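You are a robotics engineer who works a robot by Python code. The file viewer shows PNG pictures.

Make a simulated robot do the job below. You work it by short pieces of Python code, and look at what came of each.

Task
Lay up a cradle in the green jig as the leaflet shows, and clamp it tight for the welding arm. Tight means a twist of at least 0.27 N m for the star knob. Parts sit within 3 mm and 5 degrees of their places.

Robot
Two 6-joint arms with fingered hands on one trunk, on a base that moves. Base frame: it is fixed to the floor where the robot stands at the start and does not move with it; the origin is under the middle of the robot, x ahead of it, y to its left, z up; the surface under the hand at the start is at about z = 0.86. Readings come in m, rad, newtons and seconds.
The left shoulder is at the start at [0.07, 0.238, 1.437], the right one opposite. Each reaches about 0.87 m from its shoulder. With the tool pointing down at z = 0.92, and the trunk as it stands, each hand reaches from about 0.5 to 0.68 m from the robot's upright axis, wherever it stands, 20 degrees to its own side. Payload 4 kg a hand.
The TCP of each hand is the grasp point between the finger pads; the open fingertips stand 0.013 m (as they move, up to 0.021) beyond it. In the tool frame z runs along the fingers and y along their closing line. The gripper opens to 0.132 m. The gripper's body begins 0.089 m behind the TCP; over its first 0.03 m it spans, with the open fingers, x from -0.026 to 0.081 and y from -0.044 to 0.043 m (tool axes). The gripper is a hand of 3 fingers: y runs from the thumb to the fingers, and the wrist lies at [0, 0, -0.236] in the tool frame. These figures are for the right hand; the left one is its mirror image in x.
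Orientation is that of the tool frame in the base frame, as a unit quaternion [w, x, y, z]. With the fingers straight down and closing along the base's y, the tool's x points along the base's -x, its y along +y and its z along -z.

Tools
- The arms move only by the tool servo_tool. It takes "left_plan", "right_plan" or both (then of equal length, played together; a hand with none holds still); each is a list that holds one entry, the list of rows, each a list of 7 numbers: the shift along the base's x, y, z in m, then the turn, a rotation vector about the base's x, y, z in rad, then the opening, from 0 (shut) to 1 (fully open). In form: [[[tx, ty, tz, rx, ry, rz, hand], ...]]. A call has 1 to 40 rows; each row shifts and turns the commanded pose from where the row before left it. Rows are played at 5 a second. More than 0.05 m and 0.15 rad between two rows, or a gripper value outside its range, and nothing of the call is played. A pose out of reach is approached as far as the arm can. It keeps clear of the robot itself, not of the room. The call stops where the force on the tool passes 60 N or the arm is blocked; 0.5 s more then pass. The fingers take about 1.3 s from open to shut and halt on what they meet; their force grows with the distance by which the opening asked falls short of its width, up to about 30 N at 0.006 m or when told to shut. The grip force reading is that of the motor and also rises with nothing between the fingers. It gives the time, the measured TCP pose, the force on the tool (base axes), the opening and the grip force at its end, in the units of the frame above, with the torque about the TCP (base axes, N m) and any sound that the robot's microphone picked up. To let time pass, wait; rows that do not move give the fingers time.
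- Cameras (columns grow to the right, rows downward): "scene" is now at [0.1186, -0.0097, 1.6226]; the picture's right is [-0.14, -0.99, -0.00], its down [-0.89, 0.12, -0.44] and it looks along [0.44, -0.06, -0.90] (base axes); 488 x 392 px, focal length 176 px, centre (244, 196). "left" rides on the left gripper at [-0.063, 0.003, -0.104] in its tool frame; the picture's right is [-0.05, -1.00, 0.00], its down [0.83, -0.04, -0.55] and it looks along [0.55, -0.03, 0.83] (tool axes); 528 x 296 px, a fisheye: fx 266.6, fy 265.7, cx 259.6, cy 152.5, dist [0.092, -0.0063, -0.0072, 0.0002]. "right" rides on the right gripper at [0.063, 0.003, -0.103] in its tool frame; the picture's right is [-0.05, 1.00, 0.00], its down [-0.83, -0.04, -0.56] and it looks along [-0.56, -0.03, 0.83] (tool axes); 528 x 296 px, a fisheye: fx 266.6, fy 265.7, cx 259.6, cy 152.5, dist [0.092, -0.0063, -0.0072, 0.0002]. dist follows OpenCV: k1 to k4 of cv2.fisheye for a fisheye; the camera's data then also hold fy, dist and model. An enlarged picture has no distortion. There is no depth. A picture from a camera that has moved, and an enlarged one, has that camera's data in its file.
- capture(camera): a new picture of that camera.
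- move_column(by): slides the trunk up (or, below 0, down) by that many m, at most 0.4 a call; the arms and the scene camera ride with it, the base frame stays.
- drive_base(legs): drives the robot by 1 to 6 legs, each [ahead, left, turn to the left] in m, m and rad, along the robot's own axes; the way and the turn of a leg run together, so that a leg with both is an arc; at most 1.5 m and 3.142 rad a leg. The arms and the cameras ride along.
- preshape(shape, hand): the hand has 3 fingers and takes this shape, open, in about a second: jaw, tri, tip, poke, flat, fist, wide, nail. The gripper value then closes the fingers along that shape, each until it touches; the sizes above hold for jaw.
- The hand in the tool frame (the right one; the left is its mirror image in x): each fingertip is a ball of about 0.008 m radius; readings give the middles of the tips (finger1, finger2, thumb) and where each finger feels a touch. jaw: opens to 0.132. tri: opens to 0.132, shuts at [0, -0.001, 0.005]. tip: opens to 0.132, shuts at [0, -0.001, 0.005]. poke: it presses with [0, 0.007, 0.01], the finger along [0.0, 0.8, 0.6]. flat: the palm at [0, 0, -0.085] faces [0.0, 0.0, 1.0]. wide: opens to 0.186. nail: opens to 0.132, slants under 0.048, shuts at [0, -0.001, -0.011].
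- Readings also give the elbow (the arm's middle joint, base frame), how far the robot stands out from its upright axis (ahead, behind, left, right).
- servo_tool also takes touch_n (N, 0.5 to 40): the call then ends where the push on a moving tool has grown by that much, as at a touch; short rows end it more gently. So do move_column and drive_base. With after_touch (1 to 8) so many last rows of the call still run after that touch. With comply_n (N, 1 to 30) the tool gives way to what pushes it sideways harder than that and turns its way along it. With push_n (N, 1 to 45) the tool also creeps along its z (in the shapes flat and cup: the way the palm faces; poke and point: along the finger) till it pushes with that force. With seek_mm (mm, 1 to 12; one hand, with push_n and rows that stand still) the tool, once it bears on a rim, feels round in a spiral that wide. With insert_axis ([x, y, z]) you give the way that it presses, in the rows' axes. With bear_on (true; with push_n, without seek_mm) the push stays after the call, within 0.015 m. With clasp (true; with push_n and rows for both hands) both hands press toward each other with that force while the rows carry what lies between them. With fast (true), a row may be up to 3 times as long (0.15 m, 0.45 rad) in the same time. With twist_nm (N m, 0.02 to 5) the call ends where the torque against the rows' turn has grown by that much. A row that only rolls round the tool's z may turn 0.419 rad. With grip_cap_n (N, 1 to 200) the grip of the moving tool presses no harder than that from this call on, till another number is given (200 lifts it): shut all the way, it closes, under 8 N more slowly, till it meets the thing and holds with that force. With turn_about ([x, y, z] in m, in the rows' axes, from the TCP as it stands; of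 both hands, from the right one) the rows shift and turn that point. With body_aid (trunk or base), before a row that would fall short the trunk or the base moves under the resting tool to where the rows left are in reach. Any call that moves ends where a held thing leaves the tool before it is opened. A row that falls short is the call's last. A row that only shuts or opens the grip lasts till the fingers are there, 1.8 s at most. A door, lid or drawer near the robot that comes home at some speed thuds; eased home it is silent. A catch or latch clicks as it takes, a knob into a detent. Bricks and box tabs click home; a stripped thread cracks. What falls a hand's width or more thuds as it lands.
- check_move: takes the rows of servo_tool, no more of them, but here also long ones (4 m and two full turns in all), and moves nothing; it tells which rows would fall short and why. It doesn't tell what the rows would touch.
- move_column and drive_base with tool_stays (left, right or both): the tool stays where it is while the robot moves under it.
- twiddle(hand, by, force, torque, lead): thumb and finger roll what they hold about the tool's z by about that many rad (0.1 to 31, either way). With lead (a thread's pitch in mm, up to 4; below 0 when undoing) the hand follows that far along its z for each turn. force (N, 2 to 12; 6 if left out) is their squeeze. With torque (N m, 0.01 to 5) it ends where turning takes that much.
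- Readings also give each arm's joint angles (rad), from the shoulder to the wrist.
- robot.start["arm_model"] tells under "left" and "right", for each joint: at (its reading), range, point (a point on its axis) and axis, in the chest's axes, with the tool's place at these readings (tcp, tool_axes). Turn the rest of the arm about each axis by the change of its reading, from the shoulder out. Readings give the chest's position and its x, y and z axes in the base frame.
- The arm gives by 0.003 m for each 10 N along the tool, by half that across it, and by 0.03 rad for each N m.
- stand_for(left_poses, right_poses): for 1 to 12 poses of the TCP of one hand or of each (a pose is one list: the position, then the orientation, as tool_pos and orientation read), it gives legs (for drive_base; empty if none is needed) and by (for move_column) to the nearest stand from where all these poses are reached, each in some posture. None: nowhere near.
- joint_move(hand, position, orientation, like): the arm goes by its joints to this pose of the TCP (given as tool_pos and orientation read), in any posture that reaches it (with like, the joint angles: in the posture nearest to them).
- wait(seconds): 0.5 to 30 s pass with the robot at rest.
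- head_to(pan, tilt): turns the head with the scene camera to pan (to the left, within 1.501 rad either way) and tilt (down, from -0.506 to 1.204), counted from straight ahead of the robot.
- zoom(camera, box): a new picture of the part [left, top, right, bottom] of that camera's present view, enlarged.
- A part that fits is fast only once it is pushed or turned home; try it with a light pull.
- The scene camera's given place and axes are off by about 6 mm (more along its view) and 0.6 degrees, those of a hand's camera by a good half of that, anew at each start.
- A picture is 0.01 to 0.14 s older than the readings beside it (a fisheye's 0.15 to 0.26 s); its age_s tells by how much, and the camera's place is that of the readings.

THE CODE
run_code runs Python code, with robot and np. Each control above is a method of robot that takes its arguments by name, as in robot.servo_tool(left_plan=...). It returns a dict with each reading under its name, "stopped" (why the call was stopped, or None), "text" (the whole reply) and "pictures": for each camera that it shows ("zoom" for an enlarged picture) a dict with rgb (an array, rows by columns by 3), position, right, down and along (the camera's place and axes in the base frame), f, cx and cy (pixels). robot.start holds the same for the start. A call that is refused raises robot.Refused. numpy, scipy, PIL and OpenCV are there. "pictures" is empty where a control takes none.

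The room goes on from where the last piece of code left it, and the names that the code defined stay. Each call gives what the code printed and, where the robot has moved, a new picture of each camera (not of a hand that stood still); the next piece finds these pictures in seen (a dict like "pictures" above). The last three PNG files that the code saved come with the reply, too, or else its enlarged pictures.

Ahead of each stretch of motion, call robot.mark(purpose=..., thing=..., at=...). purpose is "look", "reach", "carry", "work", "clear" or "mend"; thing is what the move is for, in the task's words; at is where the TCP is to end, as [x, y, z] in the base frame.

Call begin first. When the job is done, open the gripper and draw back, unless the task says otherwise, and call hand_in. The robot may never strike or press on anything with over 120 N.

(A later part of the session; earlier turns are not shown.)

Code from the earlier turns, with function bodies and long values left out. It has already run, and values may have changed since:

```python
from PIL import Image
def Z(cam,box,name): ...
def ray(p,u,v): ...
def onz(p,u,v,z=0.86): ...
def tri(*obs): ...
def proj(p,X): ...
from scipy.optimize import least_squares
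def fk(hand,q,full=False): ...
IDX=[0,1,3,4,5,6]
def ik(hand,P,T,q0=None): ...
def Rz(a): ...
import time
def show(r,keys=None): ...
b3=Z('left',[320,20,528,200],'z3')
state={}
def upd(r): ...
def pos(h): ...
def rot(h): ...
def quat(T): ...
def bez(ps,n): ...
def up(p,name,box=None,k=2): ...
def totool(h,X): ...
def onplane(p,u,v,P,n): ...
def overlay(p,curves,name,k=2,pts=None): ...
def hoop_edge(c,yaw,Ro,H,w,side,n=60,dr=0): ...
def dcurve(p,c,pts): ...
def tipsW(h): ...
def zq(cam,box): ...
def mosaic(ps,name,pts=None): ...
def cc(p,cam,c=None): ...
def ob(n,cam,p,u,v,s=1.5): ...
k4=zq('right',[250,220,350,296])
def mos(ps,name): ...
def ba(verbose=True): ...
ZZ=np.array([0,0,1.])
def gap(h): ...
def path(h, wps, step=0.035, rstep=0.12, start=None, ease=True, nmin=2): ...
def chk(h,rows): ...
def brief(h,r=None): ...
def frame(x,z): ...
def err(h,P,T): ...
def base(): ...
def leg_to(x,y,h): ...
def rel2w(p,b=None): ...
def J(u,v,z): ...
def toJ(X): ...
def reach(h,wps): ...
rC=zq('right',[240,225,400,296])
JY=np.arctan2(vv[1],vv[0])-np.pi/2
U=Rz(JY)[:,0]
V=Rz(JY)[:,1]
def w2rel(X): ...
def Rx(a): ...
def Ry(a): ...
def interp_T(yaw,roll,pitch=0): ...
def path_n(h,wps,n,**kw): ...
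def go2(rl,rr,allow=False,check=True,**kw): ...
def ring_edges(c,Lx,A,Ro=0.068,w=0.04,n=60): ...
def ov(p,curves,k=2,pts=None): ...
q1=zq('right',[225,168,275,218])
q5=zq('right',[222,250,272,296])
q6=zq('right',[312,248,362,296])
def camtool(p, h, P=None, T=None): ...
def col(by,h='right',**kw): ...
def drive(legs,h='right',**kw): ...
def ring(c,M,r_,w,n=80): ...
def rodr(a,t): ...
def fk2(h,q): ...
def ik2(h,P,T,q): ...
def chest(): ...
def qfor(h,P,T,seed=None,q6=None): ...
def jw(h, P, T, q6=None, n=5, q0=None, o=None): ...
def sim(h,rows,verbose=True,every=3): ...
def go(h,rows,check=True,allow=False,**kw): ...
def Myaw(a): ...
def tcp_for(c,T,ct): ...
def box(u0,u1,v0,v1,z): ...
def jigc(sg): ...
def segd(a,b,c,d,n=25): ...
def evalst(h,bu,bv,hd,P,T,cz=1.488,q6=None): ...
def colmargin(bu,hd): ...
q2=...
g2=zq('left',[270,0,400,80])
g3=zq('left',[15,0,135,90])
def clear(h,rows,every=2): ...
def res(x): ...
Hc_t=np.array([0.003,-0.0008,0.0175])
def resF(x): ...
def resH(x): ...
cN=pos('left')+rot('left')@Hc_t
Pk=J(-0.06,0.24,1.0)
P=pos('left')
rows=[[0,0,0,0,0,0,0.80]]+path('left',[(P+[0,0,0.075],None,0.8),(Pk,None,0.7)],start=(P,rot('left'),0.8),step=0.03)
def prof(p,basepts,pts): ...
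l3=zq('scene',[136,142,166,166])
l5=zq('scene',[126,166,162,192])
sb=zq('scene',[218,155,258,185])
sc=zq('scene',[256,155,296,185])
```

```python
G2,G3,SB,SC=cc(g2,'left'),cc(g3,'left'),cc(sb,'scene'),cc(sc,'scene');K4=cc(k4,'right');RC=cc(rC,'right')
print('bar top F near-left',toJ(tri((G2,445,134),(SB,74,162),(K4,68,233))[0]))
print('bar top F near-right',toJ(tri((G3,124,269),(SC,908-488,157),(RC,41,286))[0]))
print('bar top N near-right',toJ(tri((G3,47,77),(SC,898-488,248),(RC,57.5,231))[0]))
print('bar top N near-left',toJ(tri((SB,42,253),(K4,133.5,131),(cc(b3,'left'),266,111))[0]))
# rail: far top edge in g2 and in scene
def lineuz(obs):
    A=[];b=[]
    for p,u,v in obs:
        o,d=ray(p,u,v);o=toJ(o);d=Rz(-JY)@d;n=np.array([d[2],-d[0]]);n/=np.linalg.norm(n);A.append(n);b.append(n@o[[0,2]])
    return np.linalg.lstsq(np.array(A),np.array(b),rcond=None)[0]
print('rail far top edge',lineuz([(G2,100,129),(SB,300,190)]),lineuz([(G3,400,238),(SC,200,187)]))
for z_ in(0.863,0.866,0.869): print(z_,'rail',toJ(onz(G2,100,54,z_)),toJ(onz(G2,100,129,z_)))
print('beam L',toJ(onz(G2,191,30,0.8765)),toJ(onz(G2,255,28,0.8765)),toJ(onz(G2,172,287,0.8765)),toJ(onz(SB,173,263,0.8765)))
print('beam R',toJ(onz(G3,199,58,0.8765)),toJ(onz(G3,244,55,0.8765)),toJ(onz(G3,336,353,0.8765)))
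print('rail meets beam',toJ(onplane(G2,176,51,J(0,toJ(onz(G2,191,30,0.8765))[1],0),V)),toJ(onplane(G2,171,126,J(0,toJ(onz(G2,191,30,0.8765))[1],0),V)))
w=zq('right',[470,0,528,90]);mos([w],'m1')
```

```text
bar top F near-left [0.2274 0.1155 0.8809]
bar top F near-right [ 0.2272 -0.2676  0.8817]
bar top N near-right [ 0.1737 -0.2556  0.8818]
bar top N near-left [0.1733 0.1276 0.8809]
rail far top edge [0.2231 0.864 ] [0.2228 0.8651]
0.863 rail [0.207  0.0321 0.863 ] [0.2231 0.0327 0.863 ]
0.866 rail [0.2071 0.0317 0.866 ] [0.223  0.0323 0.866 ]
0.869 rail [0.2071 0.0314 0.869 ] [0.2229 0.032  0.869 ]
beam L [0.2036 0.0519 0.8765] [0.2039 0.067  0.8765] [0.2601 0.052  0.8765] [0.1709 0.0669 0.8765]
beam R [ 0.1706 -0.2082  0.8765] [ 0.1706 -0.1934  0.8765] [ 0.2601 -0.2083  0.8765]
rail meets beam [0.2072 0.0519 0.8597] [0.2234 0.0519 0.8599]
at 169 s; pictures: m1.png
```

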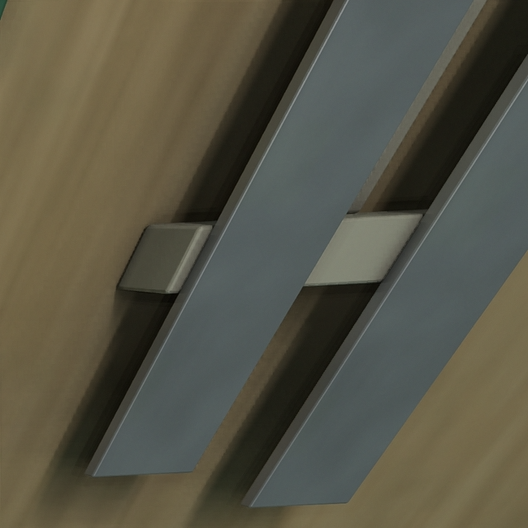

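```python
A=cc(w,'right')
pb=toJ(onz(A,119,288,0.861));pb2=toJ(onz(A,148,225,0.861));print('beam foot',pb,pb2)
print('beam top',toJ(onplane(A,172,293,J(pb[0],0,0),U)),toJ(onplane(A,201,225,J(pb2[0],0,0),U)))
pt=toJ(onz(A,95,477,0.881));print('bar corner',pt,'underside',toJ(onplane(A,85,473,J(pt[0],0,0),U)),'far',toJ(onz(A,196,471,0.881)))
def Ttool(gam,fingers_near=True):
    z=np.sin(gam)*U-np.cos(gam)*ZZ
    return frame(-V if fingers_near else V,z)
print(Rz(-JY)@Ttool(0.66))
def evalq(h,bu,bv,hd,P,T,cz,seed):
    Bc=Rz(JY+np.radians(hd));C=J(bu,bv,cz)+Bc@[0.004,0,0]
    q,e=ik2(h,Bc.T@(P-C),Bc.T@T,seed);pts=fk2(h,q)[2]
    return q,e,pts[2]
poses=dict(pickN=(J(0.183,-0.064,0.88),38),pickF=(J(0.237,-0.076,0.88),38),far=(J(0.056,0,0.913),31.5),farH=(J(0.03,0,0.97),31.5),near=(J(-0.056,0,0.913),-31.5),nearH=(J(-0.04,0,0.95),-31.5))
for bu,bv,hd,cz in [(-0.50,0.0,20,1.487),(-0.48,0.05,20,1.487),(-0.46,0.0,25,1.487),(-0.46,0.05,28,1.487),(-0.47,0.1,15,1.487)]:
    print(bu,bv,hd,cz)
    for n,(P,g) in poses.items():
        q,e,el=evalq('right',bu,bv,hd,P,Ttool(np.radians(g)),cz,[0.3,0.1,0,1.2,0.1,-1.4,-2.7]);print('   ',n,q[IDX].round(2),round(e,3),el.round(2))
```

```text
beam foot [ 0.1706 -0.2062  0.861 ] [ 0.1701 -0.1908  0.861 ]
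beam top [ 0.1706 -0.2062  0.8771] [ 0.1701 -0.1904  0.8759]
bar corner [ 0.1723 -0.2548  0.881 ] underside [ 0.1723 -0.2545  0.8774] far [ 0.2015 -0.2544  0.881 ]
[[ 0.     -0.79    0.6131]
 [-1.     -0.     -0.    ]
 [ 0.     -0.6131 -0.79  ]]
-0.5 0.0 20 1.487
    pickN [ 0.29  0.01  0.97 -0.33 -0.66 -2.59] 0.0 [ 0.19 -0.24 -0.3 ]
    pickF [ 0.52  0.06  0.61 -0.31 -0.52 -2.59] 0.0 [ 0.25 -0.26 -0.26]
    far [-0.02 -0.24  1.48 -0.47 -0.96 -2.69] 0.0 [ 0.09 -0.16 -0.31]
    farH [-0.12 -0.34  1.74 -0.51 -1.1  -2.81] 0.0 [ 0.06 -0.13 -0.3 ]
    near [ 0.43 -0.08  0.92  0.14 -1.86 -2.73] 0.0 [ 0.23 -0.21 -0.28]
    nearH [ 0.45 -0.07  1.01  0.15 -1.97 -2.72] 0.0 [ 0.23 -0.21 -0.27]
-0.48 0.05 20 1.487
    pickN [ 0.16  0.1   1.14 -0.2  -0.69 -2.66] 0.0 [ 0.15 -0.27 -0.31]
    pickF [ 0.35  0.14  0.86 -0.14 -0.6  -2.71] 0.0 [ 0.2  -0.28 -0.29]
    far [-0.13 -0.15  1.62 -0.36 -0.98 -2.73] 0.0 [ 0.05 -0.19 -0.32]
    farH [-0.23 -0.23  1.88 -0.39 -1.12 -2.83] 0.0 [ 0.03 -0.16 -0.31]
    near [ 0.28 -0.01  1.14  0.19 -1.94 -2.77] 0.0 [ 0.19 -0.24 -0.3 ]
    nearH [ 0.31  0.01  1.22  0.21 -2.01 -2.75] 0.017 [ 0.19 -0.24 -0.29]
-0.46 0.0 25 1.487
    pickN [ 0.08  0.07  1.25 -0.3  -0.74 -2.53] 0.0 [ 0.12 -0.26 -0.32]
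    pickF [ 0.24  0.13  1.03 -0.23 -0.68 -2.56] 0.0 [ 0.17 -0.28 -0.3 ]
    far [-0.18 -0.22  1.65 -0.48 -0.98 -2.63] 0.0 [ 0.04 -0.17 -0.31]
    farH [-0.28 -0.34  1.9  -0.52 -1.09 -2.77] 0.0 [ 0.01 -0.13 -0.3 ]
    near [ 0.21 -0.03  1.24  0.21 -1.95 -2.66] 0.0 [ 0.16 -0.23 -0.31]
    nearH [ 0.24 -0.02  1.32  0.24 -2.01 -2.64] 0.018 [ 0.17 -0.23 -0.3 ]
-0.46 0.05 28 1.487
    pickN [-0.04  0.23  1.34 -0.16 -0.74 -2.49] 0.0 [ 0.09 -0.31 -0.31]
    pickF [ 0.12  0.28  1.13 -0.07 -0.68 -2.56] 0.0 [ 0.13 -0.33 -0.3 ]
    far [-0.28 -0.03  1.76 -0.32 -1.01 -2.56] 0.0 [ 0.01 -0.23 -0.32]
    farH [-0.37 -0.1   2.01 -0.34 -1.15 -2.65] 0.0 [-0.02 -0.21 -0.31]
    near [ 0.1   0.13  1.37  0.39 -1.96 -2.64] 0.0 [ 0.13 -0.28 -0.31]
    nearH [ 0.13  0.16  1.45  0.43 -2.01 -2.6 ] 0.022 [ 0.14 -0.29 -0.31]
-0.47 0.1 15 1.487
    pickN [ 0.16  0.11  1.14 -0.1  -0.66 -2.8 ] 0.0 [ 0.15 -0.27 -0.31]
    pickF [ 0.37  0.14  0.84 -0.04 -0.57 -2.86] 0.0 [ 0.21 -0.28 -0.28]
    far [-0.16 -0.11  1.65 -0.27 -0.96 -2.83] 0.0 [ 0.05 -0.2  -0.32]
    farH [-0.25 -0.18  1.91 -0.29 -1.12 -2.92] 0.0 [ 0.02 -0.18 -0.31]
    near [ 0.27 -0.    1.16  0.15 -1.97 -2.86] 0.0 [ 0.18 -0.24 -0.3 ]
    nearH [ 0.3   0.01  1.24  0.16 -2.01 -2.84] 0.025 [ 0.19 -0.24 -0.3 ]
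at 169 s; pictures: none, as the robot has not moved
```

```python
def simbar(prm,T_close=1.6,T_end=2.1,dt=2.5e-4,trace=False):
    # prm: dict of arrays. u measured from the bar's centre, z from the bench
    g=lambda k:np.asarray(prm[k],float);n=len(g('mu'));mu,mur=g('mu'),g('mur')
    W,t=0.015,0.0016;m=0.29;I=m*0.03**2/12;zr=0.016
    x=np.zeros((n,2));x[:,1]=zr+t;b=np.zeros(n);v=np.zeros((n,2));w=np.zeros(n)
    gap=g('gap0').copy();cor=np.array([[-W,-t],[W,-t],[W,t],[-W,t]]);tang=np.zeros((14,n));tr=[];Fmax=np.zeros(n)
    cr=lambda a,b:a[:,0]*b[:,1]-a[:,1]*b[:,0];prev=None;fc=np.zeros(n)
    for it in range(int(T_end/dt)):
        tt=it*dt;s=min(tt/T_close,1);cmd=g('gap0')*(1-s)-0.002*s
        gap=np.where((gap>cmd)&(fc<g('cap')),gap-0.04*dt,gap)
        sr=np.clip((s-g('s0'))/(1-g('s0')),0,1);gam=g('gam')+g('dgam')*sr
        P=np.stack([g('pu')+g('du')*sr,g('pz')+g('dz')*sr],1)
        ey=-np.stack([np.cos(gam),np.sin(gam)],1);ez=np.stack([np.sin(gam),-np.cos(gam)],1)
        hy=(0.0085+gap/2)[:,None];cs=[P+hy*ey+0.005*ez,P-hy*ey+0.004*ez]
        if prev is None:prev=cs
        sl=[g('slf'),g('slt')];ds=[np.sin(sl[0])[:,None]*ey-np.cos(sl[0])[:,None]*ez,-np.sin(sl[1])[:,None]*ey-np.cos(sl[1])[:,None]*ez]
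        ex_=np.stack([np.cos(b),-np.sin(b)],1);en=np.stack([np.sin(b),np.cos(b)],1)
        F=np.zeros((n,2));F[:,1]=-m*9.81;M=np.zeros(n);k_=0;fd=[np.zeros((n,2)),np.zeros((n,2))]
        def con(i,p,nn,pen,vo,kk,mu_):
            r=p-x;vr=v+w[:,None]*np.stack([-r[:,1],r[:,0]],1)-vo;tn=np.stack([-nn[:,1],nn[:,0]],1)
            N=np.where(pen>0,np.maximum(kk*pen-15*(vr*nn).sum(1),0),0);vt=(vr*tn).sum(1)
            tang[i]=np.clip(tang[i]-kk*vt*dt,-mu_*N,mu_*N);f=N[:,None]*nn+np.clip(tang[i]-8*vt,-mu_*N,mu_*N)[:,None]*tn
            return f,cr(r,f)
        ps=[x+c[0]*ex_+c[1]*en for c in cor];upv=np.tile([0,1.],(n,1))
        for j in range(3):
            f,mm=con(j,ps[j],upv,zr-ps[j][:,1],0,4e4,mur);F+=f;M+=mm
        for d in range(2):
            c=cs[d];vo=(c-prev[d])/dt;l=np.stack([((c-x)*ex_).sum(1),((c-x)*en).sum(1)],1);cl=np.clip(l,[-W,-t],[W,t])
            p=x+cl[:,:1]*ex_+cl[:,1:]*en;dd=p-c;L_=np.linalg.norm(dd,axis=1)+1e-9
            f,mm=con(4+d,p,dd/L_[:,None],0.008-L_,vo,8e3,mu);F+=f;M+=mm;fd[d]+=f
            for j in((0,3) if d==0 else(2,3)):
                a=((ps[j]-c)*ds[d]).sum(1);q=c+np.clip(a,0,0.03)[:,None]*ds[d];dd=ps[j]-q;L_=np.linalg.norm(dd,axis=1)+1e-9
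                f,mm=con(6+4*d+j,ps[j],dd/L_[:,None],np.where(a>0,0.008-L_,-1),vo,8e3,mu);F+=f;M+=mm;fd[d]+=f
        prev=cs;fc=0.5*(-(fd[0]*ey).sum(1)+(fd[1]*ey).sum(1));Fmax=np.maximum(Fmax,np.linalg.norm(fd[0]+fd[1],axis=1))
        v+=F/m*dt;w+=M/I*dt;w*=0.999;x+=v*dt;b-=w*dt
        if trace and it%800==0: tr.append((tt,gap[0],np.degrees(b[0]),*x[0],((cs[0]-x)*ex_).sum(1)[0]+W,((cs[1]-x)*ex_).sum(1)[0]+W))
    a=0.5*(((cs[0]-x)*ex_).sum(1)+((cs[1]-x)*ex_).sum(1))+W
    return dict(a=a,be=np.degrees(b+gam),gap=gap,F=Fmax,tr=np.array(tr))
rng=np.random.default_rng(0)
plans=[(gm,dz,s0,dg) for gm in(16,20,24) for dz in(0.008,0.012,0.016) for s0 in(0.25,0.5) for dg in(0,)]
NR=24;rowsP=[]
for gm,dz,s0,dg in plans:
    for k in range(NR):
        ga=np.radians(gm);gap0=0.036;hy=0.0085+gap0/2;zf=0.009+rng.uniform(-0.001,0.001)
        rowsP.append(dict(mu=rng.uniform(0.4,1.3),mur=rng.uniform(0.3,0.7),gap0=gap0,cap=6,s0=s0,gam=ga,dgam=np.radians(dg),pu=-0.005*np.sin(ga)+rng.uniform(-0.0015,0.0015),pz=zf+hy*np.sin(ga)+0.005*np.cos(ga),du=0.004,dz=dz,slf=np.radians(rng.uniform(35,50)),slt=np.radians(rng.uniform(18,30))))
prm={k:np.array([r_[k] for r_ in rowsP]) for k in rowsP[0]}
t0=time.time();o=simbar(prm);print(time.time()-t0)
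for i,p in enumerate(plans):
    s_=slice(i*NR,(i+1)*NR);ok=(np.abs(o['be'][s_]-90)<12)&(o['a'][s_]>0.004)&(o['a'][s_]<0.026)
    print(p,'ok',ok.sum(),'a',np.round(np.percentile(o['a'][s_],[0,50,100])*1000,1),'ang',np.round(np.percentile(o['be'][s_],[0,50,100])),'F',o['F'][s_].max().round(1))
```

```text
25.316373348236084
(16, 0.008, 0.25, 0) ok 0 a [ 7.4 16.1 20.8] ang [17. 36. 72.] F 6.9
(16, 0.008, 0.5, 0) ok 1 a [ 7.2 15.6 22.3] ang [17. 37. 81.] F 6.7
(16, 0.012, 0.25, 0) ok 0 a [ 5.8 13.6 16.1] ang [16. 47. 69.] F 6.4
(16, 0.012, 0.5, 0) ok 4 a [ 5.3 13.2 18.6] ang [16. 53. 84.] F 8.2
(16, 0.016, 0.25, 0) ok 0 a [ 4.3  9.3 16.4] ang [17. 63. 70.] F 5.7
(16, 0.016, 0.5, 0) ok 1 a [ 4.1 10.2 16.2] ang [17. 56. 85.] F 8.0
(20, 0.008, 0.25, 0) ok 0 a [ 0.5  6.1 17.7] ang [20. 42. 64.] F 5.3
(20, 0.008, 0.5, 0) ok 0 a [ 4.5  6.8 19.4] ang [41. 42. 75.] F 8.4
(20, 0.012, 0.25, 0) ok 0 a [ 4.   4.9 10.1] ang [20. 52. 59.] F 3.5
(20, 0.012, 0.5, 0) ok 1 a [ 3.4  5.7 14.5] ang [51. 53. 79.] F 10.3
(20, 0.016, 0.25, 0) ok 0 a [2.6 4.6 7.9] ang [20. 62. 63.] F 2.6
(20, 0.016, 0.5, 0) ok 4 a [ 2.4  4.  11.7] ang [61. 62. 88.] F 11.5
(24, 0.008, 0.25, 0) ok 0 a [0.8 5.2 7.9] ang [24. 48. 51.] F 4.2
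(24, 0.008, 0.5, 0) ok 0 a [ 1.   5.1 12.9] ang [24. 49. 61.] F 4.4
(24, 0.012, 0.25, 0) ok 0 a [2.1 3.9 5.2] ang [24. 58. 60.] F 2.4
(24, 0.012, 0.5, 0) ok 0 a [2.3 4.3 8.8] ang [57. 59. 66.] F 3.5
(24, 0.016, 0.25, 0) ok 0 a [2.  3.4 7.1] ang [24. 69. 71.] F 2.4
(24, 0.016, 0.5, 0) ok 0 a [1.5 3.1 6.3] ang [24. 69. 74.] F 4.0
at 169 s; pictures: none, as the robot has not moved
```

```python
def mk(gm,dz,s0,mu,mur,cap=6,dg=0,du=0.004,zf=0.009,eu=0,slf=42,slt=24,gap0=0.036):
    ga=np.radians(gm);hy=0.0085+gap0/2
    return dict(mu=mu,mur=mur,gap0=gap0,cap=cap,s0=s0,gam=ga,dgam=np.radians(dg),pu=-0.005*np.sin(ga)+eu,pz=zf+hy*np.sin(ga)+0.005*np.cos(ga),du=du,dz=dz,slf=np.radians(slf),slt=np.radians(slt))
def run(L_,**kw): return simbar({k:np.array([r_[k] for r_ in L_]) for k in L_[0]},**kw)
for a_ in [(16,0.012,0.5,0.6,0.4),(16,0.012,0.5,1.1,0.4),(20,0.012,0.5,0.8,0.4)]:
    o=run([mk(*a_,cap=20)],trace=True);print(a_);print(o['tr']*[1,1000,1,1000,1000,1000,1000])
```

```text
(16, 0.012, 0.5, 0.6, 0.4)
[[  0.      36.       0.       0.      17.5994 -10.4734  40.1978]
 [  0.2     31.25     0.       0.      17.5644  -8.1904  37.9148]
 [  0.4     26.5      0.1001  -0.6145  17.5464  -5.2802  36.2363]
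 [  0.6     21.75     7.0801  -2.8847  19.2891   0.4051  35.6634]
 [  0.8     17.      13.8743  -4.9819  20.9067   6.1975  35.1839]
 [  1.      12.25    24.7426  -5.1645  23.6722  11.344   32.8564]
 [  1.2      7.5     33.0899  -2.7147  25.5111  12.6768  27.969 ]
 [  1.4      2.75    49.2578   0.599   28.3725  14.7543  22.1207]
 [  1.6     -2.      66.2399   2.6527  31.3841  17.3477  18.3846]
 [  1.8     -2.      65.1431   2.5881  31.351   17.2046  18.5231]
 [  2.      -2.      65.5211   2.6092  31.3599  17.2504  18.4749]]
(16, 0.012, 0.5, 1.1, 0.4)
[[  0.      36.       0.       0.      17.5994 -10.4734  40.1978]
 [  0.2     31.25     0.       0.      17.5644  -8.1904  37.9148]
 [  0.4     26.5      0.0937  -0.608   17.5445  -5.2876  36.2305]
 [  0.6     21.75     7.5518  -3.4385  19.4846   1.0657  36.188 ]
 [  0.8     17.      13.5074  -5.0355  20.8843   6.1692  35.2693]
 [  1.      12.25    24.6137  -5.1154  23.6459  11.2637  32.8209]
 [  1.2      7.5     32.9353  -2.6145  25.4759  12.5485  27.8921]
 [  1.4      2.75    50.0951   0.5077  28.5107  15.0523  22.1504]
 [  1.6     -2.      63.1629   2.2817  31.7186  17.411   19.2513]
 [  1.8     -2.      63.9453   2.3363  31.7412  17.5094  19.1426]
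 [  2.      -2.      63.4066   2.2989  31.7237  17.4404  19.2148]]
(20, 0.012, 0.5, 0.8, 0.4)
[[ 0.     36.      0.      0.     17.5994 -9.9019 39.5598]
 [ 0.2    31.25    0.      0.     17.5644 -7.6701 37.3281]
 [ 0.4    26.5     0.0464  0.3271 17.5762 -5.7598 34.7621]
 [ 0.6    21.75    3.7691  0.8053 18.3995 -3.5156 31.5497]
 [ 0.8    17.     10.6487 -1.5241 20.0306  2.2347 30.9779]
 [ 1.     12.25   21.0719 -1.5491 22.8425  6.991  28.3885]
 [ 1.2     7.5    29.3806  1.07   24.7202  8.1555 23.3506]
 [ 1.4     2.75   42.0608  3.2341 27.1816 10.2757 18.6515]
 [ 1.6    -2.     58.968   4.211  29.7134 13.1544 15.0467]
 [ 1.8    -2.     58.2783  4.2198 29.7238 13.0704 15.1414]
 [ 2.     -2.     58.1473  4.2216 29.7251 13.0549 15.1576]]
at 169 s; pictures: none, as the robot has not moved
```

```python
plans=[(gm,dz,s0) for gm in(12,15,18,21) for dz in(0.012,0.016) for s0 in(0.45,0.6)]
NR=24;L_=[]
for gm,dz,s0 in plans:
    for k in range(NR): L_.append(mk(gm,dz,s0,rng.uniform(0.4,1.3),rng.uniform(0.3,0.7),cap=25,zf=0.009+rng.uniform(-0.001,0.001),eu=rng.uniform(-0.0015,0.0015),slf=rng.uniform(35,52),slt=rng.uniform(18,32)))
o=run(L_)
for i,p in enumerate(plans):
    s_=slice(i*NR,(i+1)*NR);ok=(np.abs(o['be'][s_]-90)<20)&(o['a'][s_]>0.006)&(o['a'][s_]<0.024)
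    print(p,'ok',ok.sum(),'a',np.round(np.percentile(o['a'][s_],[0,50,100])*1000,1),'ang',np.round(np.percentile(o['be'][s_],[0,50,100])),'F',o['F'][s_].max().round(1))
```

```text
(12, 0.012, 0.45) ok 22 a [15.5 20.3 21.9] ang [17. 81. 83.] F 19.4
(12, 0.012, 0.6) ok 22 a [18.2 22.3 25.3] ang [76. 81. 85.] F 21.4
(12, 0.016, 0.45) ok 24 a [16.  17.  23.5] ang [80. 83. 84.] F 14.4
(12, 0.016, 0.6) ok 22 a [15.5 18.8 25.1] ang [22. 84. 85.] F 20.1
(15, 0.012, 0.45) ok 24 a [16.8 18.3 19.8] ang [76. 80. 82.] F 23.2
(15, 0.012, 0.6) ok 24 a [17.9 20.2 22.4] ang [78. 83. 84.] F 16.8
(15, 0.016, 0.45) ok 24 a [14.1 15.1 16.7] ang [82. 83. 84.] F 21.4
(15, 0.016, 0.6) ok 24 a [15.6 16.9 19.6] ang [83. 84. 85.] F 17.1
(18, 0.012, 0.45) ok 24 a [13.8 15.1 17. ] ang [75. 78. 82.] F 22.8
(18, 0.012, 0.6) ok 24 a [17.4 18.7 20.1] ang [81. 82. 83.] F 24.5
(18, 0.016, 0.45) ok 24 a [11.3 12.9 14.6] ang [81. 83. 85.] F 23.3
(18, 0.016, 0.6) ok 24 a [12.7 15.2 16.5] ang [84. 85. 86.] F 22.9
(21, 0.012, 0.45) ok 10 a [ 3.8 11.3 13.8] ang [21. 69. 75.] F 12.7
(21, 0.012, 0.6) ok 18 a [ 1.8 13.6 17.3] ang [51. 78. 82.] F 21.6
(21, 0.016, 0.45) ok 12 a [ 3.5  6.4 11.6] ang [21. 71. 83.] F 14.5
(21, 0.016, 0.6) ok 19 a [ 1.1 10.8 14.6] ang [61. 82. 85.] F 19.8
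at 169 s; pictures: none, as the robot has not moved
```

```python
gam=np.radians(16);Tb=Ttool(gam);ZT=0.861
def bar_start(uc,vc,gap0=0.036,zf=0.009,ga=gam):
    hy=0.0085+gap0/2
    return J(uc-0.005*np.sin(ga),vc,ZT+zf+hy*np.sin(ga)+0.005*np.cos(ga))
Pb=bar_start(0.188,-0.0638)
robot.mark(purpose="reach",thing="near bar on the rack",at=list(Pb))
st=J(-0.50,0.04,0);r=drive([leg_to(st[0],st[1],JY+np.radians(20))]);print(toJ(np.r_[base()[:2],0]),np.degrees(base()[2]-JY))
r=upd(robot.head_to(pan=-0.35,tilt=1.0))
Pa=Pb-0.045*Tb[:,2]
wp=jw('right',Pa+[0,0,0.03],Tb,q6=-2.7,o=0.275)+[(Pa,Tb,0.275)]
rows=path('right',wp,rstep=0.14);print(sim('right',rows),chk('right',rows))
```

```text
t 170.9 stopped None pos [ 0.2783 -0.3436  1.039 ] gap 0.0524 grip 0.0 F [0.1, 0.0, 0.2] M [0.03, -0.02, 0.01] q [0.136, -0.035, 0.0, 1.864, -0.04, -2.002, -0.012]
base [-0.2001 -0.1837  0.161 ]
[-0.5025  0.0438  0.    ] 20.08592072547344
2 J [ 0.0192 -0.0231  1.0282] [ 0.17 -0.02  1.78 -0.04 -1.92 -0.36] 0.0 elbow [-0.275 -0.125  1.175] wrist [ 0.011 -0.021  1.264]
5 J [ 0.0467 -0.0251  1.0145] [ 0.21  0.01  1.68 -0.02 -1.82 -0.77] 0.0 elbow [-0.261 -0.13   1.178] wrist [ 0.029 -0.024  1.25 ]
8 J [ 0.0744 -0.0288  1.0003] [ 0.24  0.04  1.58 -0.   -1.72 -1.19] 0.0 elbow [-0.247 -0.134  1.182] wrist [ 0.047 -0.028  1.235]
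11 J [ 0.1014 -0.0346  0.9871] [ 0.28  0.07  1.48  0.01 -1.62 -1.61] 0.0 elbow [-0.233 -0.138  1.187] wrist [ 0.064 -0.034  1.22 ]
14 J [ 0.1275 -0.0426  0.975 ] [ 0.32  0.09  1.38  0.02 -1.52 -2.03] 0.0 elbow [-0.219 -0.143  1.193] wrist [ 0.081 -0.042  1.207]
17 J [ 0.1551 -0.0541  0.9653] [ 0.37  0.13  1.27  0.04 -1.42 -2.46] 0.0 elbow [-0.204 -0.148  1.2  ] wrist [ 0.099 -0.053  1.195]
20 J [ 0.1742 -0.0638  0.9466] [ 0.4   0.15  1.16  0.05 -1.3  -2.84] 0.0 elbow [-0.194 -0.151  1.206] wrist [ 0.109 -0.064  1.174]
21 J [ 0.1742 -0.0638  0.9254] [ 0.41  0.14  1.07  0.05 -1.22 -2.84] 0.0 elbow [-0.192 -0.148  1.207] wrist [ 0.109 -0.064  1.153]
(np.float64(0.32370821504587166), np.float64(2.720336929941559e-06)) True
at 172 s; pictures: scene, right, left
```

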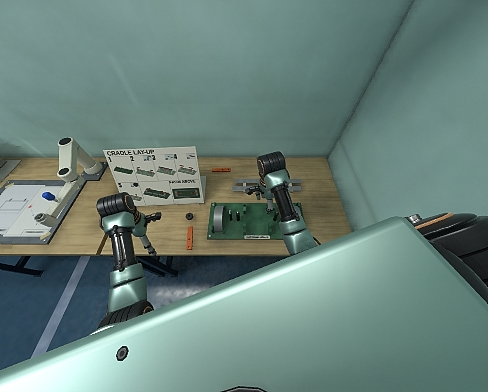

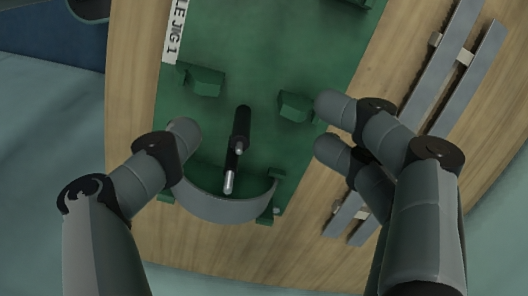

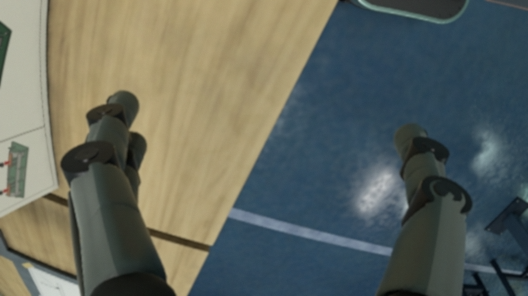

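```python
fa=zq('scene',[168,176,206,204]);sbar=zq('scene',[226,170,306,204])
r=go('right',rows);err('right',Pa,Tb)
ph=robot.capture(camera='right')['pictures']['right']
bars=[box(0.173,0.203,-0.2556,0.128,0.8805),box(0.2275,0.2575,-0.268,0.1158,0.8805)]
overlay(cc(ph,'right'),bars,'o1',pts=tipsW('right'))
Image.fromarray(fa['rgb']).resize((976,784),Image.BICUBIC).save('m1.png')
```

```text
t 177.1 stopped None pos [ 0.4446 -0.4188  0.9254] gap 0.0367 grip 0.1 F [0.0, -0.1, 0.6] M [0.02, -0.01, -0.02] q [0.401, 0.143, 0.0, 1.1, 0.052, -1.236, -2.84]
err [ 0.0004 -0.0019  0.    ] [ 0.0028  0.004  -0.0003]
at 177 s; pictures: scene, right, o1.png, m1.png
```

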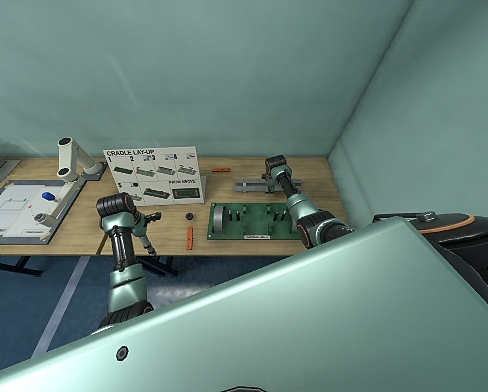

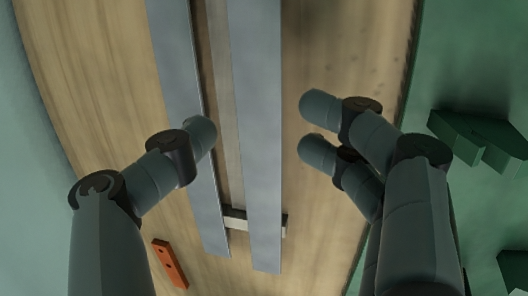

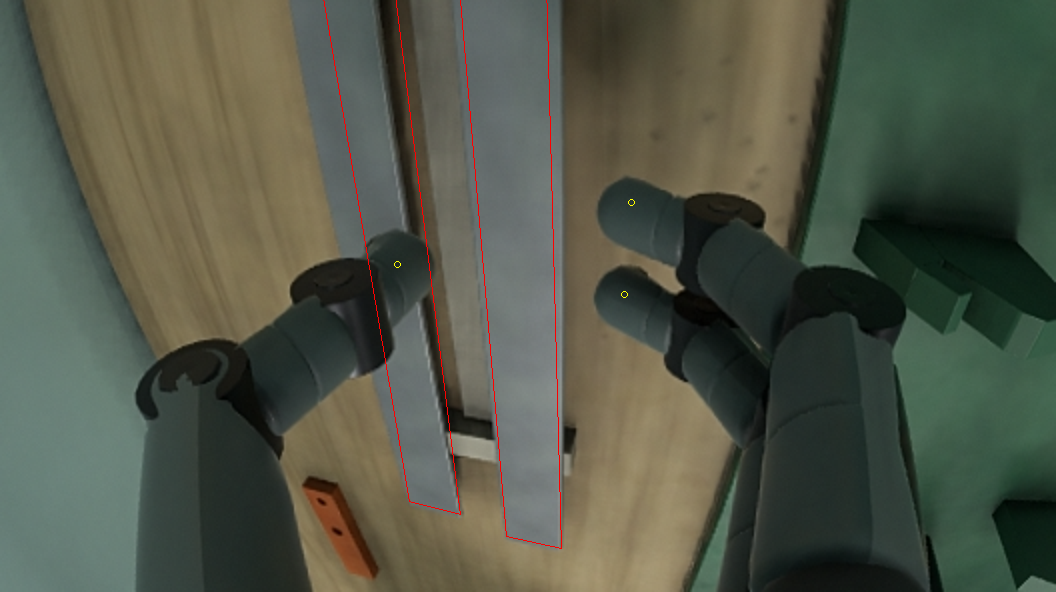

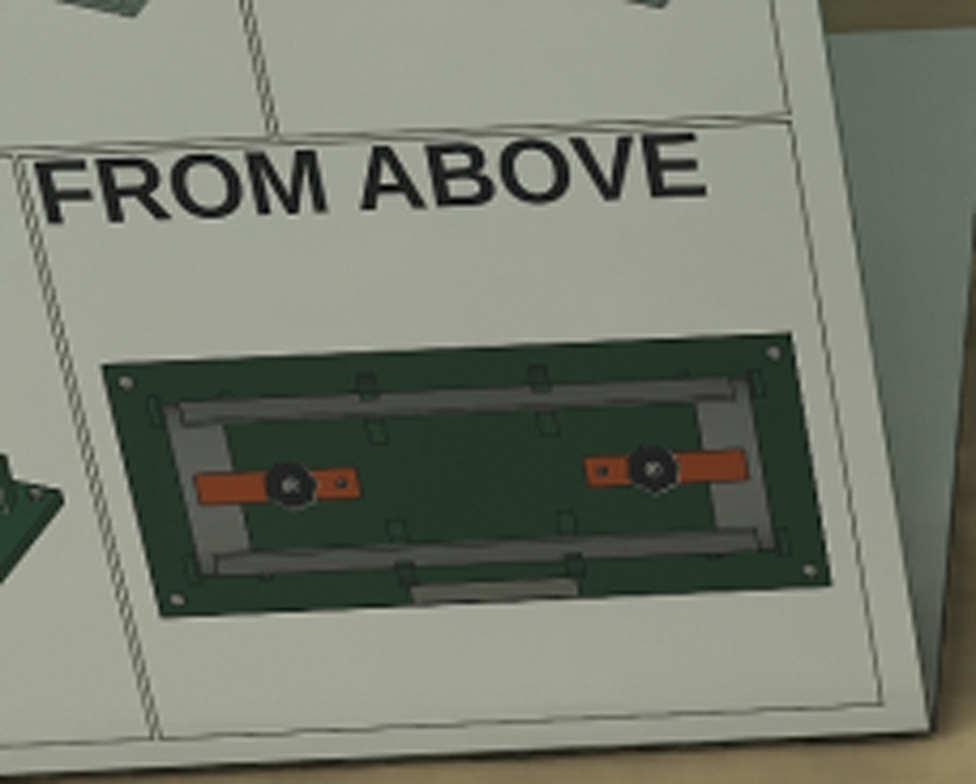

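```python
def dense(c,n=20): return np.vstack([np.linspace(a,b,n) for a,b in zip(c[:-1],c[1:])])
A=cc(ph,'right')
print('near edge',[toJ(onz(A,u/2,v/2,0.8805))[:2] for u,v in [(560,10),(563,200),(562,400)]])
print('far edge',[toJ(onz(A,u/2,v/2,0.8805))[:2] for u,v in [(455,10),(469,200),(490,400)]])
print('end',toJ(onz(A,561/2,549/2,0.8805)),toJ(onz(A,505/2,537/2,0.8805)))
S_=cc(sbar,'scene');mos([sbar],'m1')
overlay(A,[dense(b) for b in bars],'o1',pts=tipsW('right'))
```

```text
near edge [array([ 0.1728, -0.1174]), array([ 0.1728, -0.0632]), array([0.1734, 0.0188])]
far edge [array([ 0.2018, -0.1185]), array([ 0.2029, -0.0612]), array([0.203 , 0.0252])]
end [0.1732 0.1289 0.8805] [0.2038 0.1287 0.8805]
at 177 s; pictures: m1.png, o1.png
```

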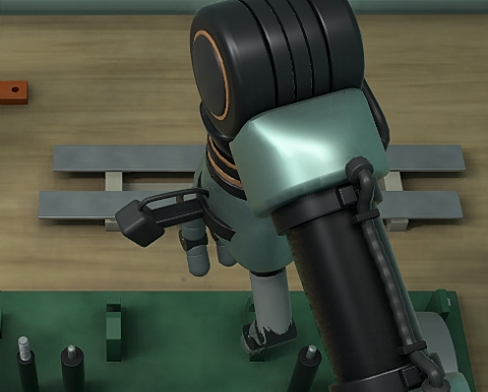

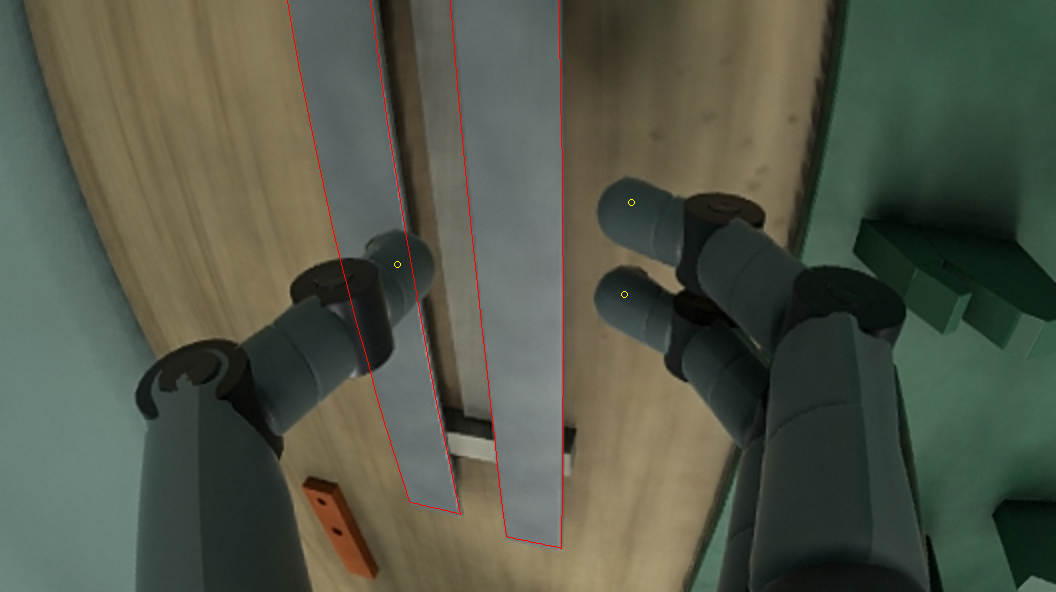

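```python
r=go('right',path('right',[(Pb+[0,0,0.005],Tb,0.275)],step=0.02));err('right',Pb,Tb)
r=go('right',[[0,0,-0.0015,0,0,0,0.275]]*7,check=False,allow=True,touch_n=2.5);err('right',Pb,Tb)
print([toJ(x) for x in tipsW('right')])
z=Z('right',[150,60,380,220],'z1')
```

```text
t 178.3 stopped None pos [ 0.4566 -0.4182  0.8867] gap 0.0367 grip 0.1 F [0.5, -0.1, 0.2] M [0.02, -0.01, 0.03] q [0.49, 0.124, 0.0, 0.833, 0.023, -1.056, -2.843]
err [0.0002 0.001  0.0046] [-0.0094 -0.0034 -0.0005]
t 180.1 stopped stopped in row 6 (right hand): the force on the tool changed by as much as was asked; the commanded pose now lies on the row's line, as far along as the tool got pos [ 0.4572 -0.417   0.8814] gap 0.0362 grip 0.1 F [-0.5, -1.7, 0.4] M [0.03, 0.0, 0.03] q [0.508, 0.122, 0.0, 0.791, 0.019, -1.031, -2.843]
   right_touch [None, [-0.0159, 0.0257, 0.0146], None]
   stopped in row 6 (right hand) the force on the tool changed by as much as was asked; the commanded pose now lies on the row's line, as far along as the tool got
err [ 0.0008  0.0022 -0.0007] [-0.0049 -0.0027 -0.0014]
[array([ 0.1632, -0.0733,  0.8697]), array([ 0.1631, -0.05  ,  0.8699]), array([ 0.2145, -0.061 ,  0.8856])]
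z1 (528, 528, 3) {'position': array([ 0.4143, -0.473 ,  0.9815]), 'right': array([-0.9323,  0.2308, -0.2783]), 'down': array([0.0471, 0.8407, 0.5393]), 'along': array([ 0.3585,  0.4897, -0.7948]), 'f': 565.5, 'cx': 250.0, 'cy': 293.8, 'age_s': 0.221}
at 180 s; pictures: scene, right, z1.png
```

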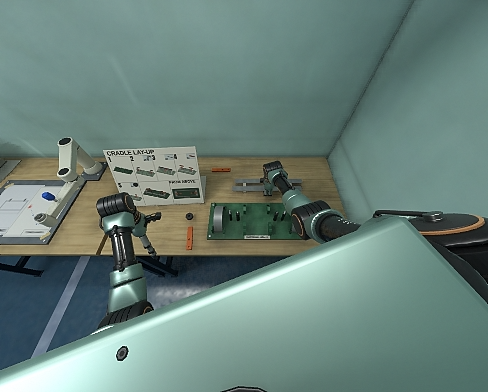

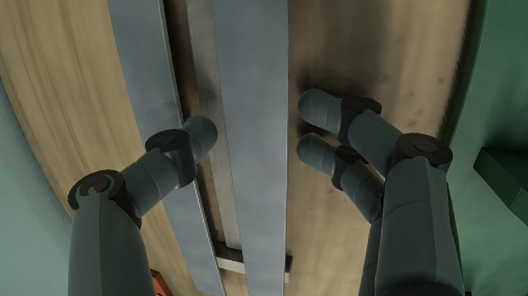

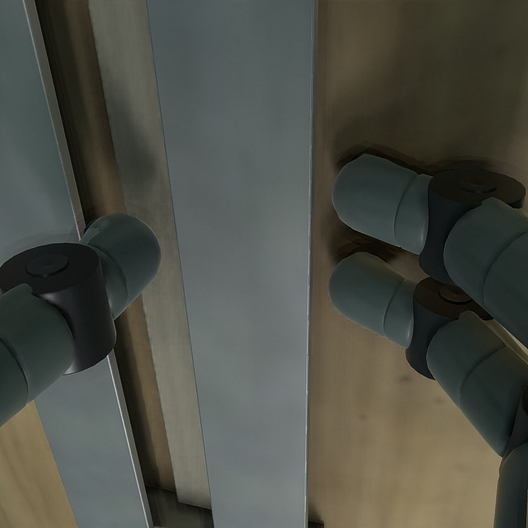

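```python
robot.mark(purpose="work",thing="near bar: roll it up into a face pinch",at=list(pos('right')+[0,0,0.016]))
r=go('right',[[0,0,0.0003,0,0,0,0.235],[0,0,0,0,0,0,0.2],[0,0,0,0,0,0,0.168],[0,0,0,0,0,0,0.136]],check=False,allow=True)
print(state['right_fingertips'],[toJ(x) for x in tipsW('right')])
z=Z('right',[150,60,380,220],'z1');z=Z('right',[190,190,330,296],'z2')
```

```text
t 182.2 stopped None pos [ 0.4565 -0.418   0.884 ] gap 0.0144 grip 4.9 F [-0.8, 0.3, 1.8] M [-0.02, -0.05, 0.02] q [0.503, 0.124, 0.0, 0.803, 0.021, -1.037, -2.843]
   left_mean force [0.1, 0.12, -0.22]
   right_mean force [-0.63, -0.14, 1.71]
   right_touch [[0.0109, 0.0039, -0.0009], [-0.0115, 0.005, -0.0007], [-0.0001, -0.0039, 0.0058]]
[[0.0121, 0.0103, 0.0031], [-0.0115, 0.0097, 0.0033], [-0.0007, -0.0097, 0.0019]] [array([ 0.1774, -0.0747,  0.8782]), array([ 0.1781, -0.0511,  0.878 ]), array([ 0.1963, -0.0619,  0.8849])]
z1 (528, 528, 3) {'position': array([ 0.4133, -0.4723,  0.9822]), 'right': array([-0.9309,  0.2327, -0.2814]), 'down': array([0.0472, 0.8408, 0.5394]), 'along': array([ 0.3621,  0.4889, -0.7937]), 'f': 565.5, 'cx': 250.0, 'cy': 293.8, 'age_s': 0.19}
z2 (528, 528, 3) {'position': array([ 0.4133, -0.4723,  0.9822]), 'right': array([-0.9309,  0.2327, -0.2814]), 'down': array([0.0472, 0.8408, 0.5394]), 'along': array([ 0.3621,  0.4889, -0.7937]), 'f': 915.8, 'cx': 262.3, 'cy': -72.6, 'age_s': 0.19}
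at 182 s; pictures: scene, right, z1.png, z2.png
```

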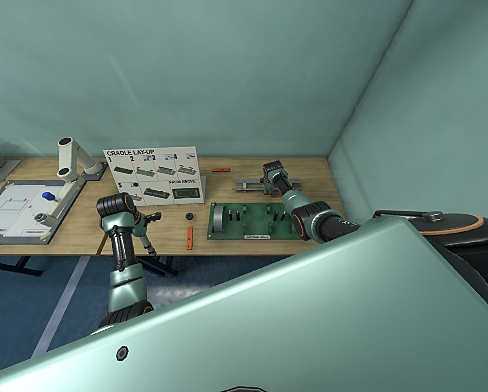

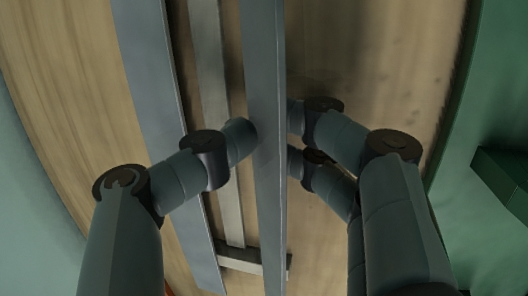

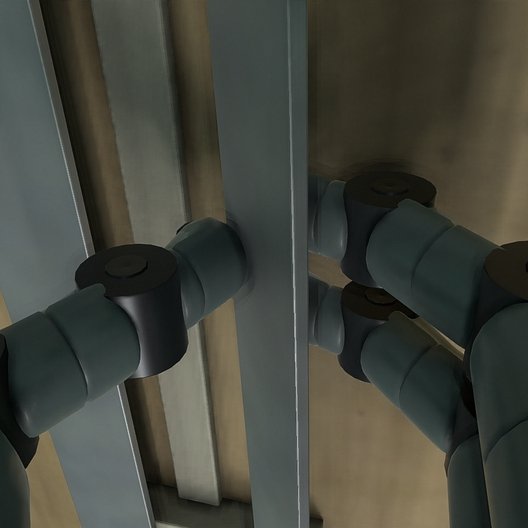

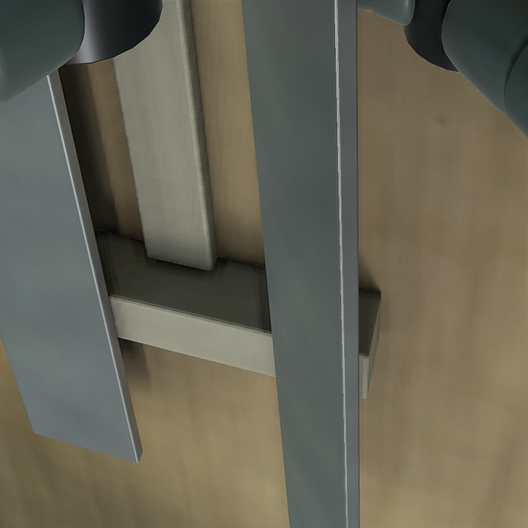

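```python
zb=zq('right',[200,70,330,190]);mos([zb],'m1')
def barlines(u1,z1,be,t=0.0035,v0=-0.25,v1=0.128,yaw=0,vm=-0.063):
    d=np.array([-np.cos(be),np.sin(be)]);n=np.array([np.sin(be),np.cos(be)]);E=np.array([u1,z1])
    vs=np.linspace(v0,v1,40)
    return {k:np.array([J(p[0]+yaw*(v-vm),v,p[1]) for v in vs]) for k,p in dict(E1b=E,E1t=E+t*n,E2t=E+t*n+0.03*d,E2b=E+0.03*d).items()}
z1_=zq('right',[150,60,380,220]);A=cc(z1_,'right')
def res(x):
    L_=barlines(x[0],x[1],x[2],x[4],yaw=x[3])
    return np.r_[dcurve(A,L_['E1t'],[(208,3),(250,525)]),dcurve(A,L_['E2t'],[(289,3),(296,525)]),dcurve(A,L_['E2b'],[(307,3),(309,525)]),(x[1]-0.877)/0.0005,(x[4]-0.0033)/0.0003]
s=least_squares(res,[0.193,0.877,0.7,0,0.0035]);print(s.x,np.degrees(s.x[2]),s.fun.round(1))
d=np.array([-np.cos(s.x[2]),np.sin(s.x[2])]);n=np.array([np.sin(s.x[2]),np.cos(s.x[2])])
for X in tipsW('right'): p=toJ(X)[[0,2]]-s.x[:2];print('from E1',p@d,'normal',p@n)
```

```text
[ 0.1892  0.877   0.8552 -0.0084  0.0033] 48.99813088922595 [ 0.9 -1.6  2.3  0.7 -1.1  1.9 -0.  -0.2]
from E1 0.00866431189413951 normal -0.008076263557381468
from E1 0.008051812728911215 normal -0.007708407443483839
from E1 0.001300691995115089 normal 0.01054497393824361
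at 182 s; pictures: m1.png
```

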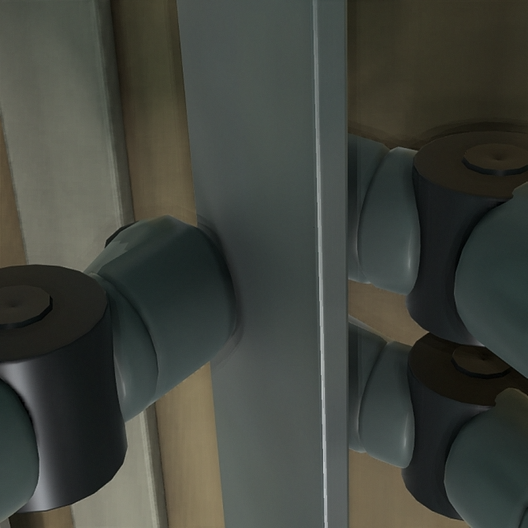

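```python
r=go('right',[[0,0,0.001,0,0,0,0.09],[0,0,0.0015,0,0,0,0.04],[0,0,0.001,0,0,0,0.0],[0,0,0,0,0,0,0.0]],check=False,allow=True,grip_cap_n=14)
print(state['right_fingertips'],[toJ(x) for x in tipsW('right')])
zb=Z('right',[150,60,380,220],'z1')
```

```text
t 183.3 stopped None pos [ 0.4561 -0.4191  0.8844] gap 0.0087 grip 13.6 F [0.3, -1.0, -3.0] M [0.01, -0.04, -0.02] q [0.494, 0.126, 0.0, 0.824, 0.023, -1.049, -2.845]
   right_touch [[0.0121, 0.004, 0.0001], [-0.0115, 0.0042, 0.001], [-0.0003, -0.003, 0.0032]]
[[0.0118, 0.0078, 0.0048], [-0.0118, 0.0094, 0.004], [0.0001, -0.0099, 0.0021]] [array([ 0.1801, -0.0756,  0.8777]), array([ 0.1784, -0.052 ,  0.8778]), array([ 0.1964, -0.0638,  0.8851])]
z1 (528, 528, 3) {'position': array([ 0.4142, -0.4746,  0.9831]), 'right': array([-0.9321,  0.2311, -0.2791]), 'down': array([0.0464, 0.8399, 0.5407]), 'along': array([ 0.3594,  0.491 , -0.7936]), 'f': 565.5, 'cx': 250.0, 'cy': 293.8, 'age_s': 0.208}
at 183 s; pictures: scene, right, z1.png
```

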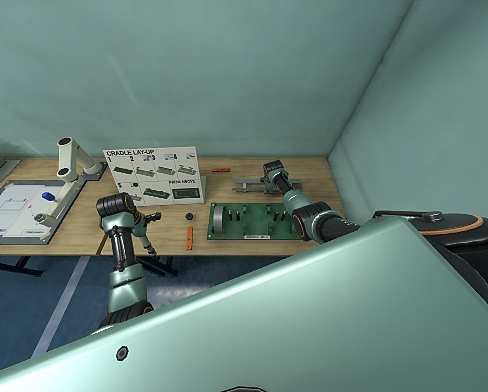

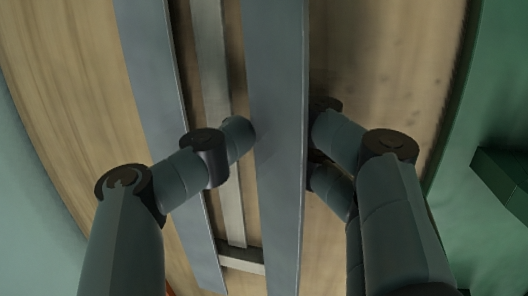

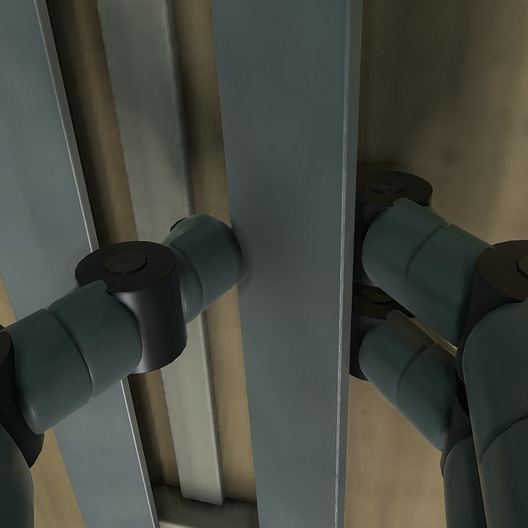

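```python
A=cc(zb,'right')
def res(x):
    L_=barlines(x[0],x[1],x[2],0.0033,yaw=x[3])
    return np.r_[dcurve(A,L_['E1t'],[(212,3),(257,525)]),dcurve(A,L_['E2t'],[(350,3),(337,525)]),dcurve(A,L_['E2b'],[(362,3),(345,525)]),(x[1]-0.878)/0.003]
s=least_squares(res,[0.19,0.879,0.5,0]);print(s.x,np.degrees(s.x[2]),s.fun.round(1))
d=np.array([-np.cos(s.x[2]),np.sin(s.x[2])]);n=np.array([np.sin(s.x[2]),np.cos(s.x[2])])
for X in tipsW('right'): p=toJ(X)[[0,2]]-s.x[:2];print('from E1',p@d,'normal',p@n)
z2_=Z('right',[190,190,330,296],'z2');z3_=Z('scene',[226,170,306,204],'z3');z4_=Z('right',[210,85,340,185],'z4')
```

```text
[ 0.1901  0.8761  0.4914 -0.0236] 28.15605827308258 [ 1.5 -2.5 -0.   0.8 -1.3  1.5 -0.6]
from E1 0.009565574880531514 normal -0.0032745151409060845
from E1 0.011160398278277828 normal -0.003997585501801852
from E1 -0.001272730825629171 normal 0.010929600095621944
z2 (528, 528, 3) {'position': array([ 0.4142, -0.4746,  0.9831]), 'right': array([-0.9321,  0.2311, -0.2791]), 'down': array([0.0464, 0.8399, 0.5407]), 'along': array([ 0.3594,  0.491 , -0.7936]), 'f': 915.8, 'cx': 262.3, 'cy': -72.6, 'age_s': 0.208}
z3 (392, 488, 3) {'position': array([-0.0714, -0.1943,  1.6792]), 'right': array([-0.187 , -0.9824,  0.0007]), 'down': array([-0.8276,  0.1572, -0.5389]), 'along': array([ 0.5293, -0.1013, -0.8424]), 'f': 1076.3, 'cx': 109.8, 'cy': 250.9, 'age_s': 0.044}
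z4 (528, 528, 3) {'position': array([ 0.4142, -0.4746,  0.9831]), 'right': array([-0.9321,  0.2311, -0.2791]), 'down': array([0.0464, 0.8399, 0.5407]), 'along': array([ 0.3594,  0.491 , -0.7936]), 'f': 1046.9, 'cx': 199.6, 'cy': 336.3, 'age_s': 0.208}
at 183 s; pictures: z2.png, z3.png, z4.png
```

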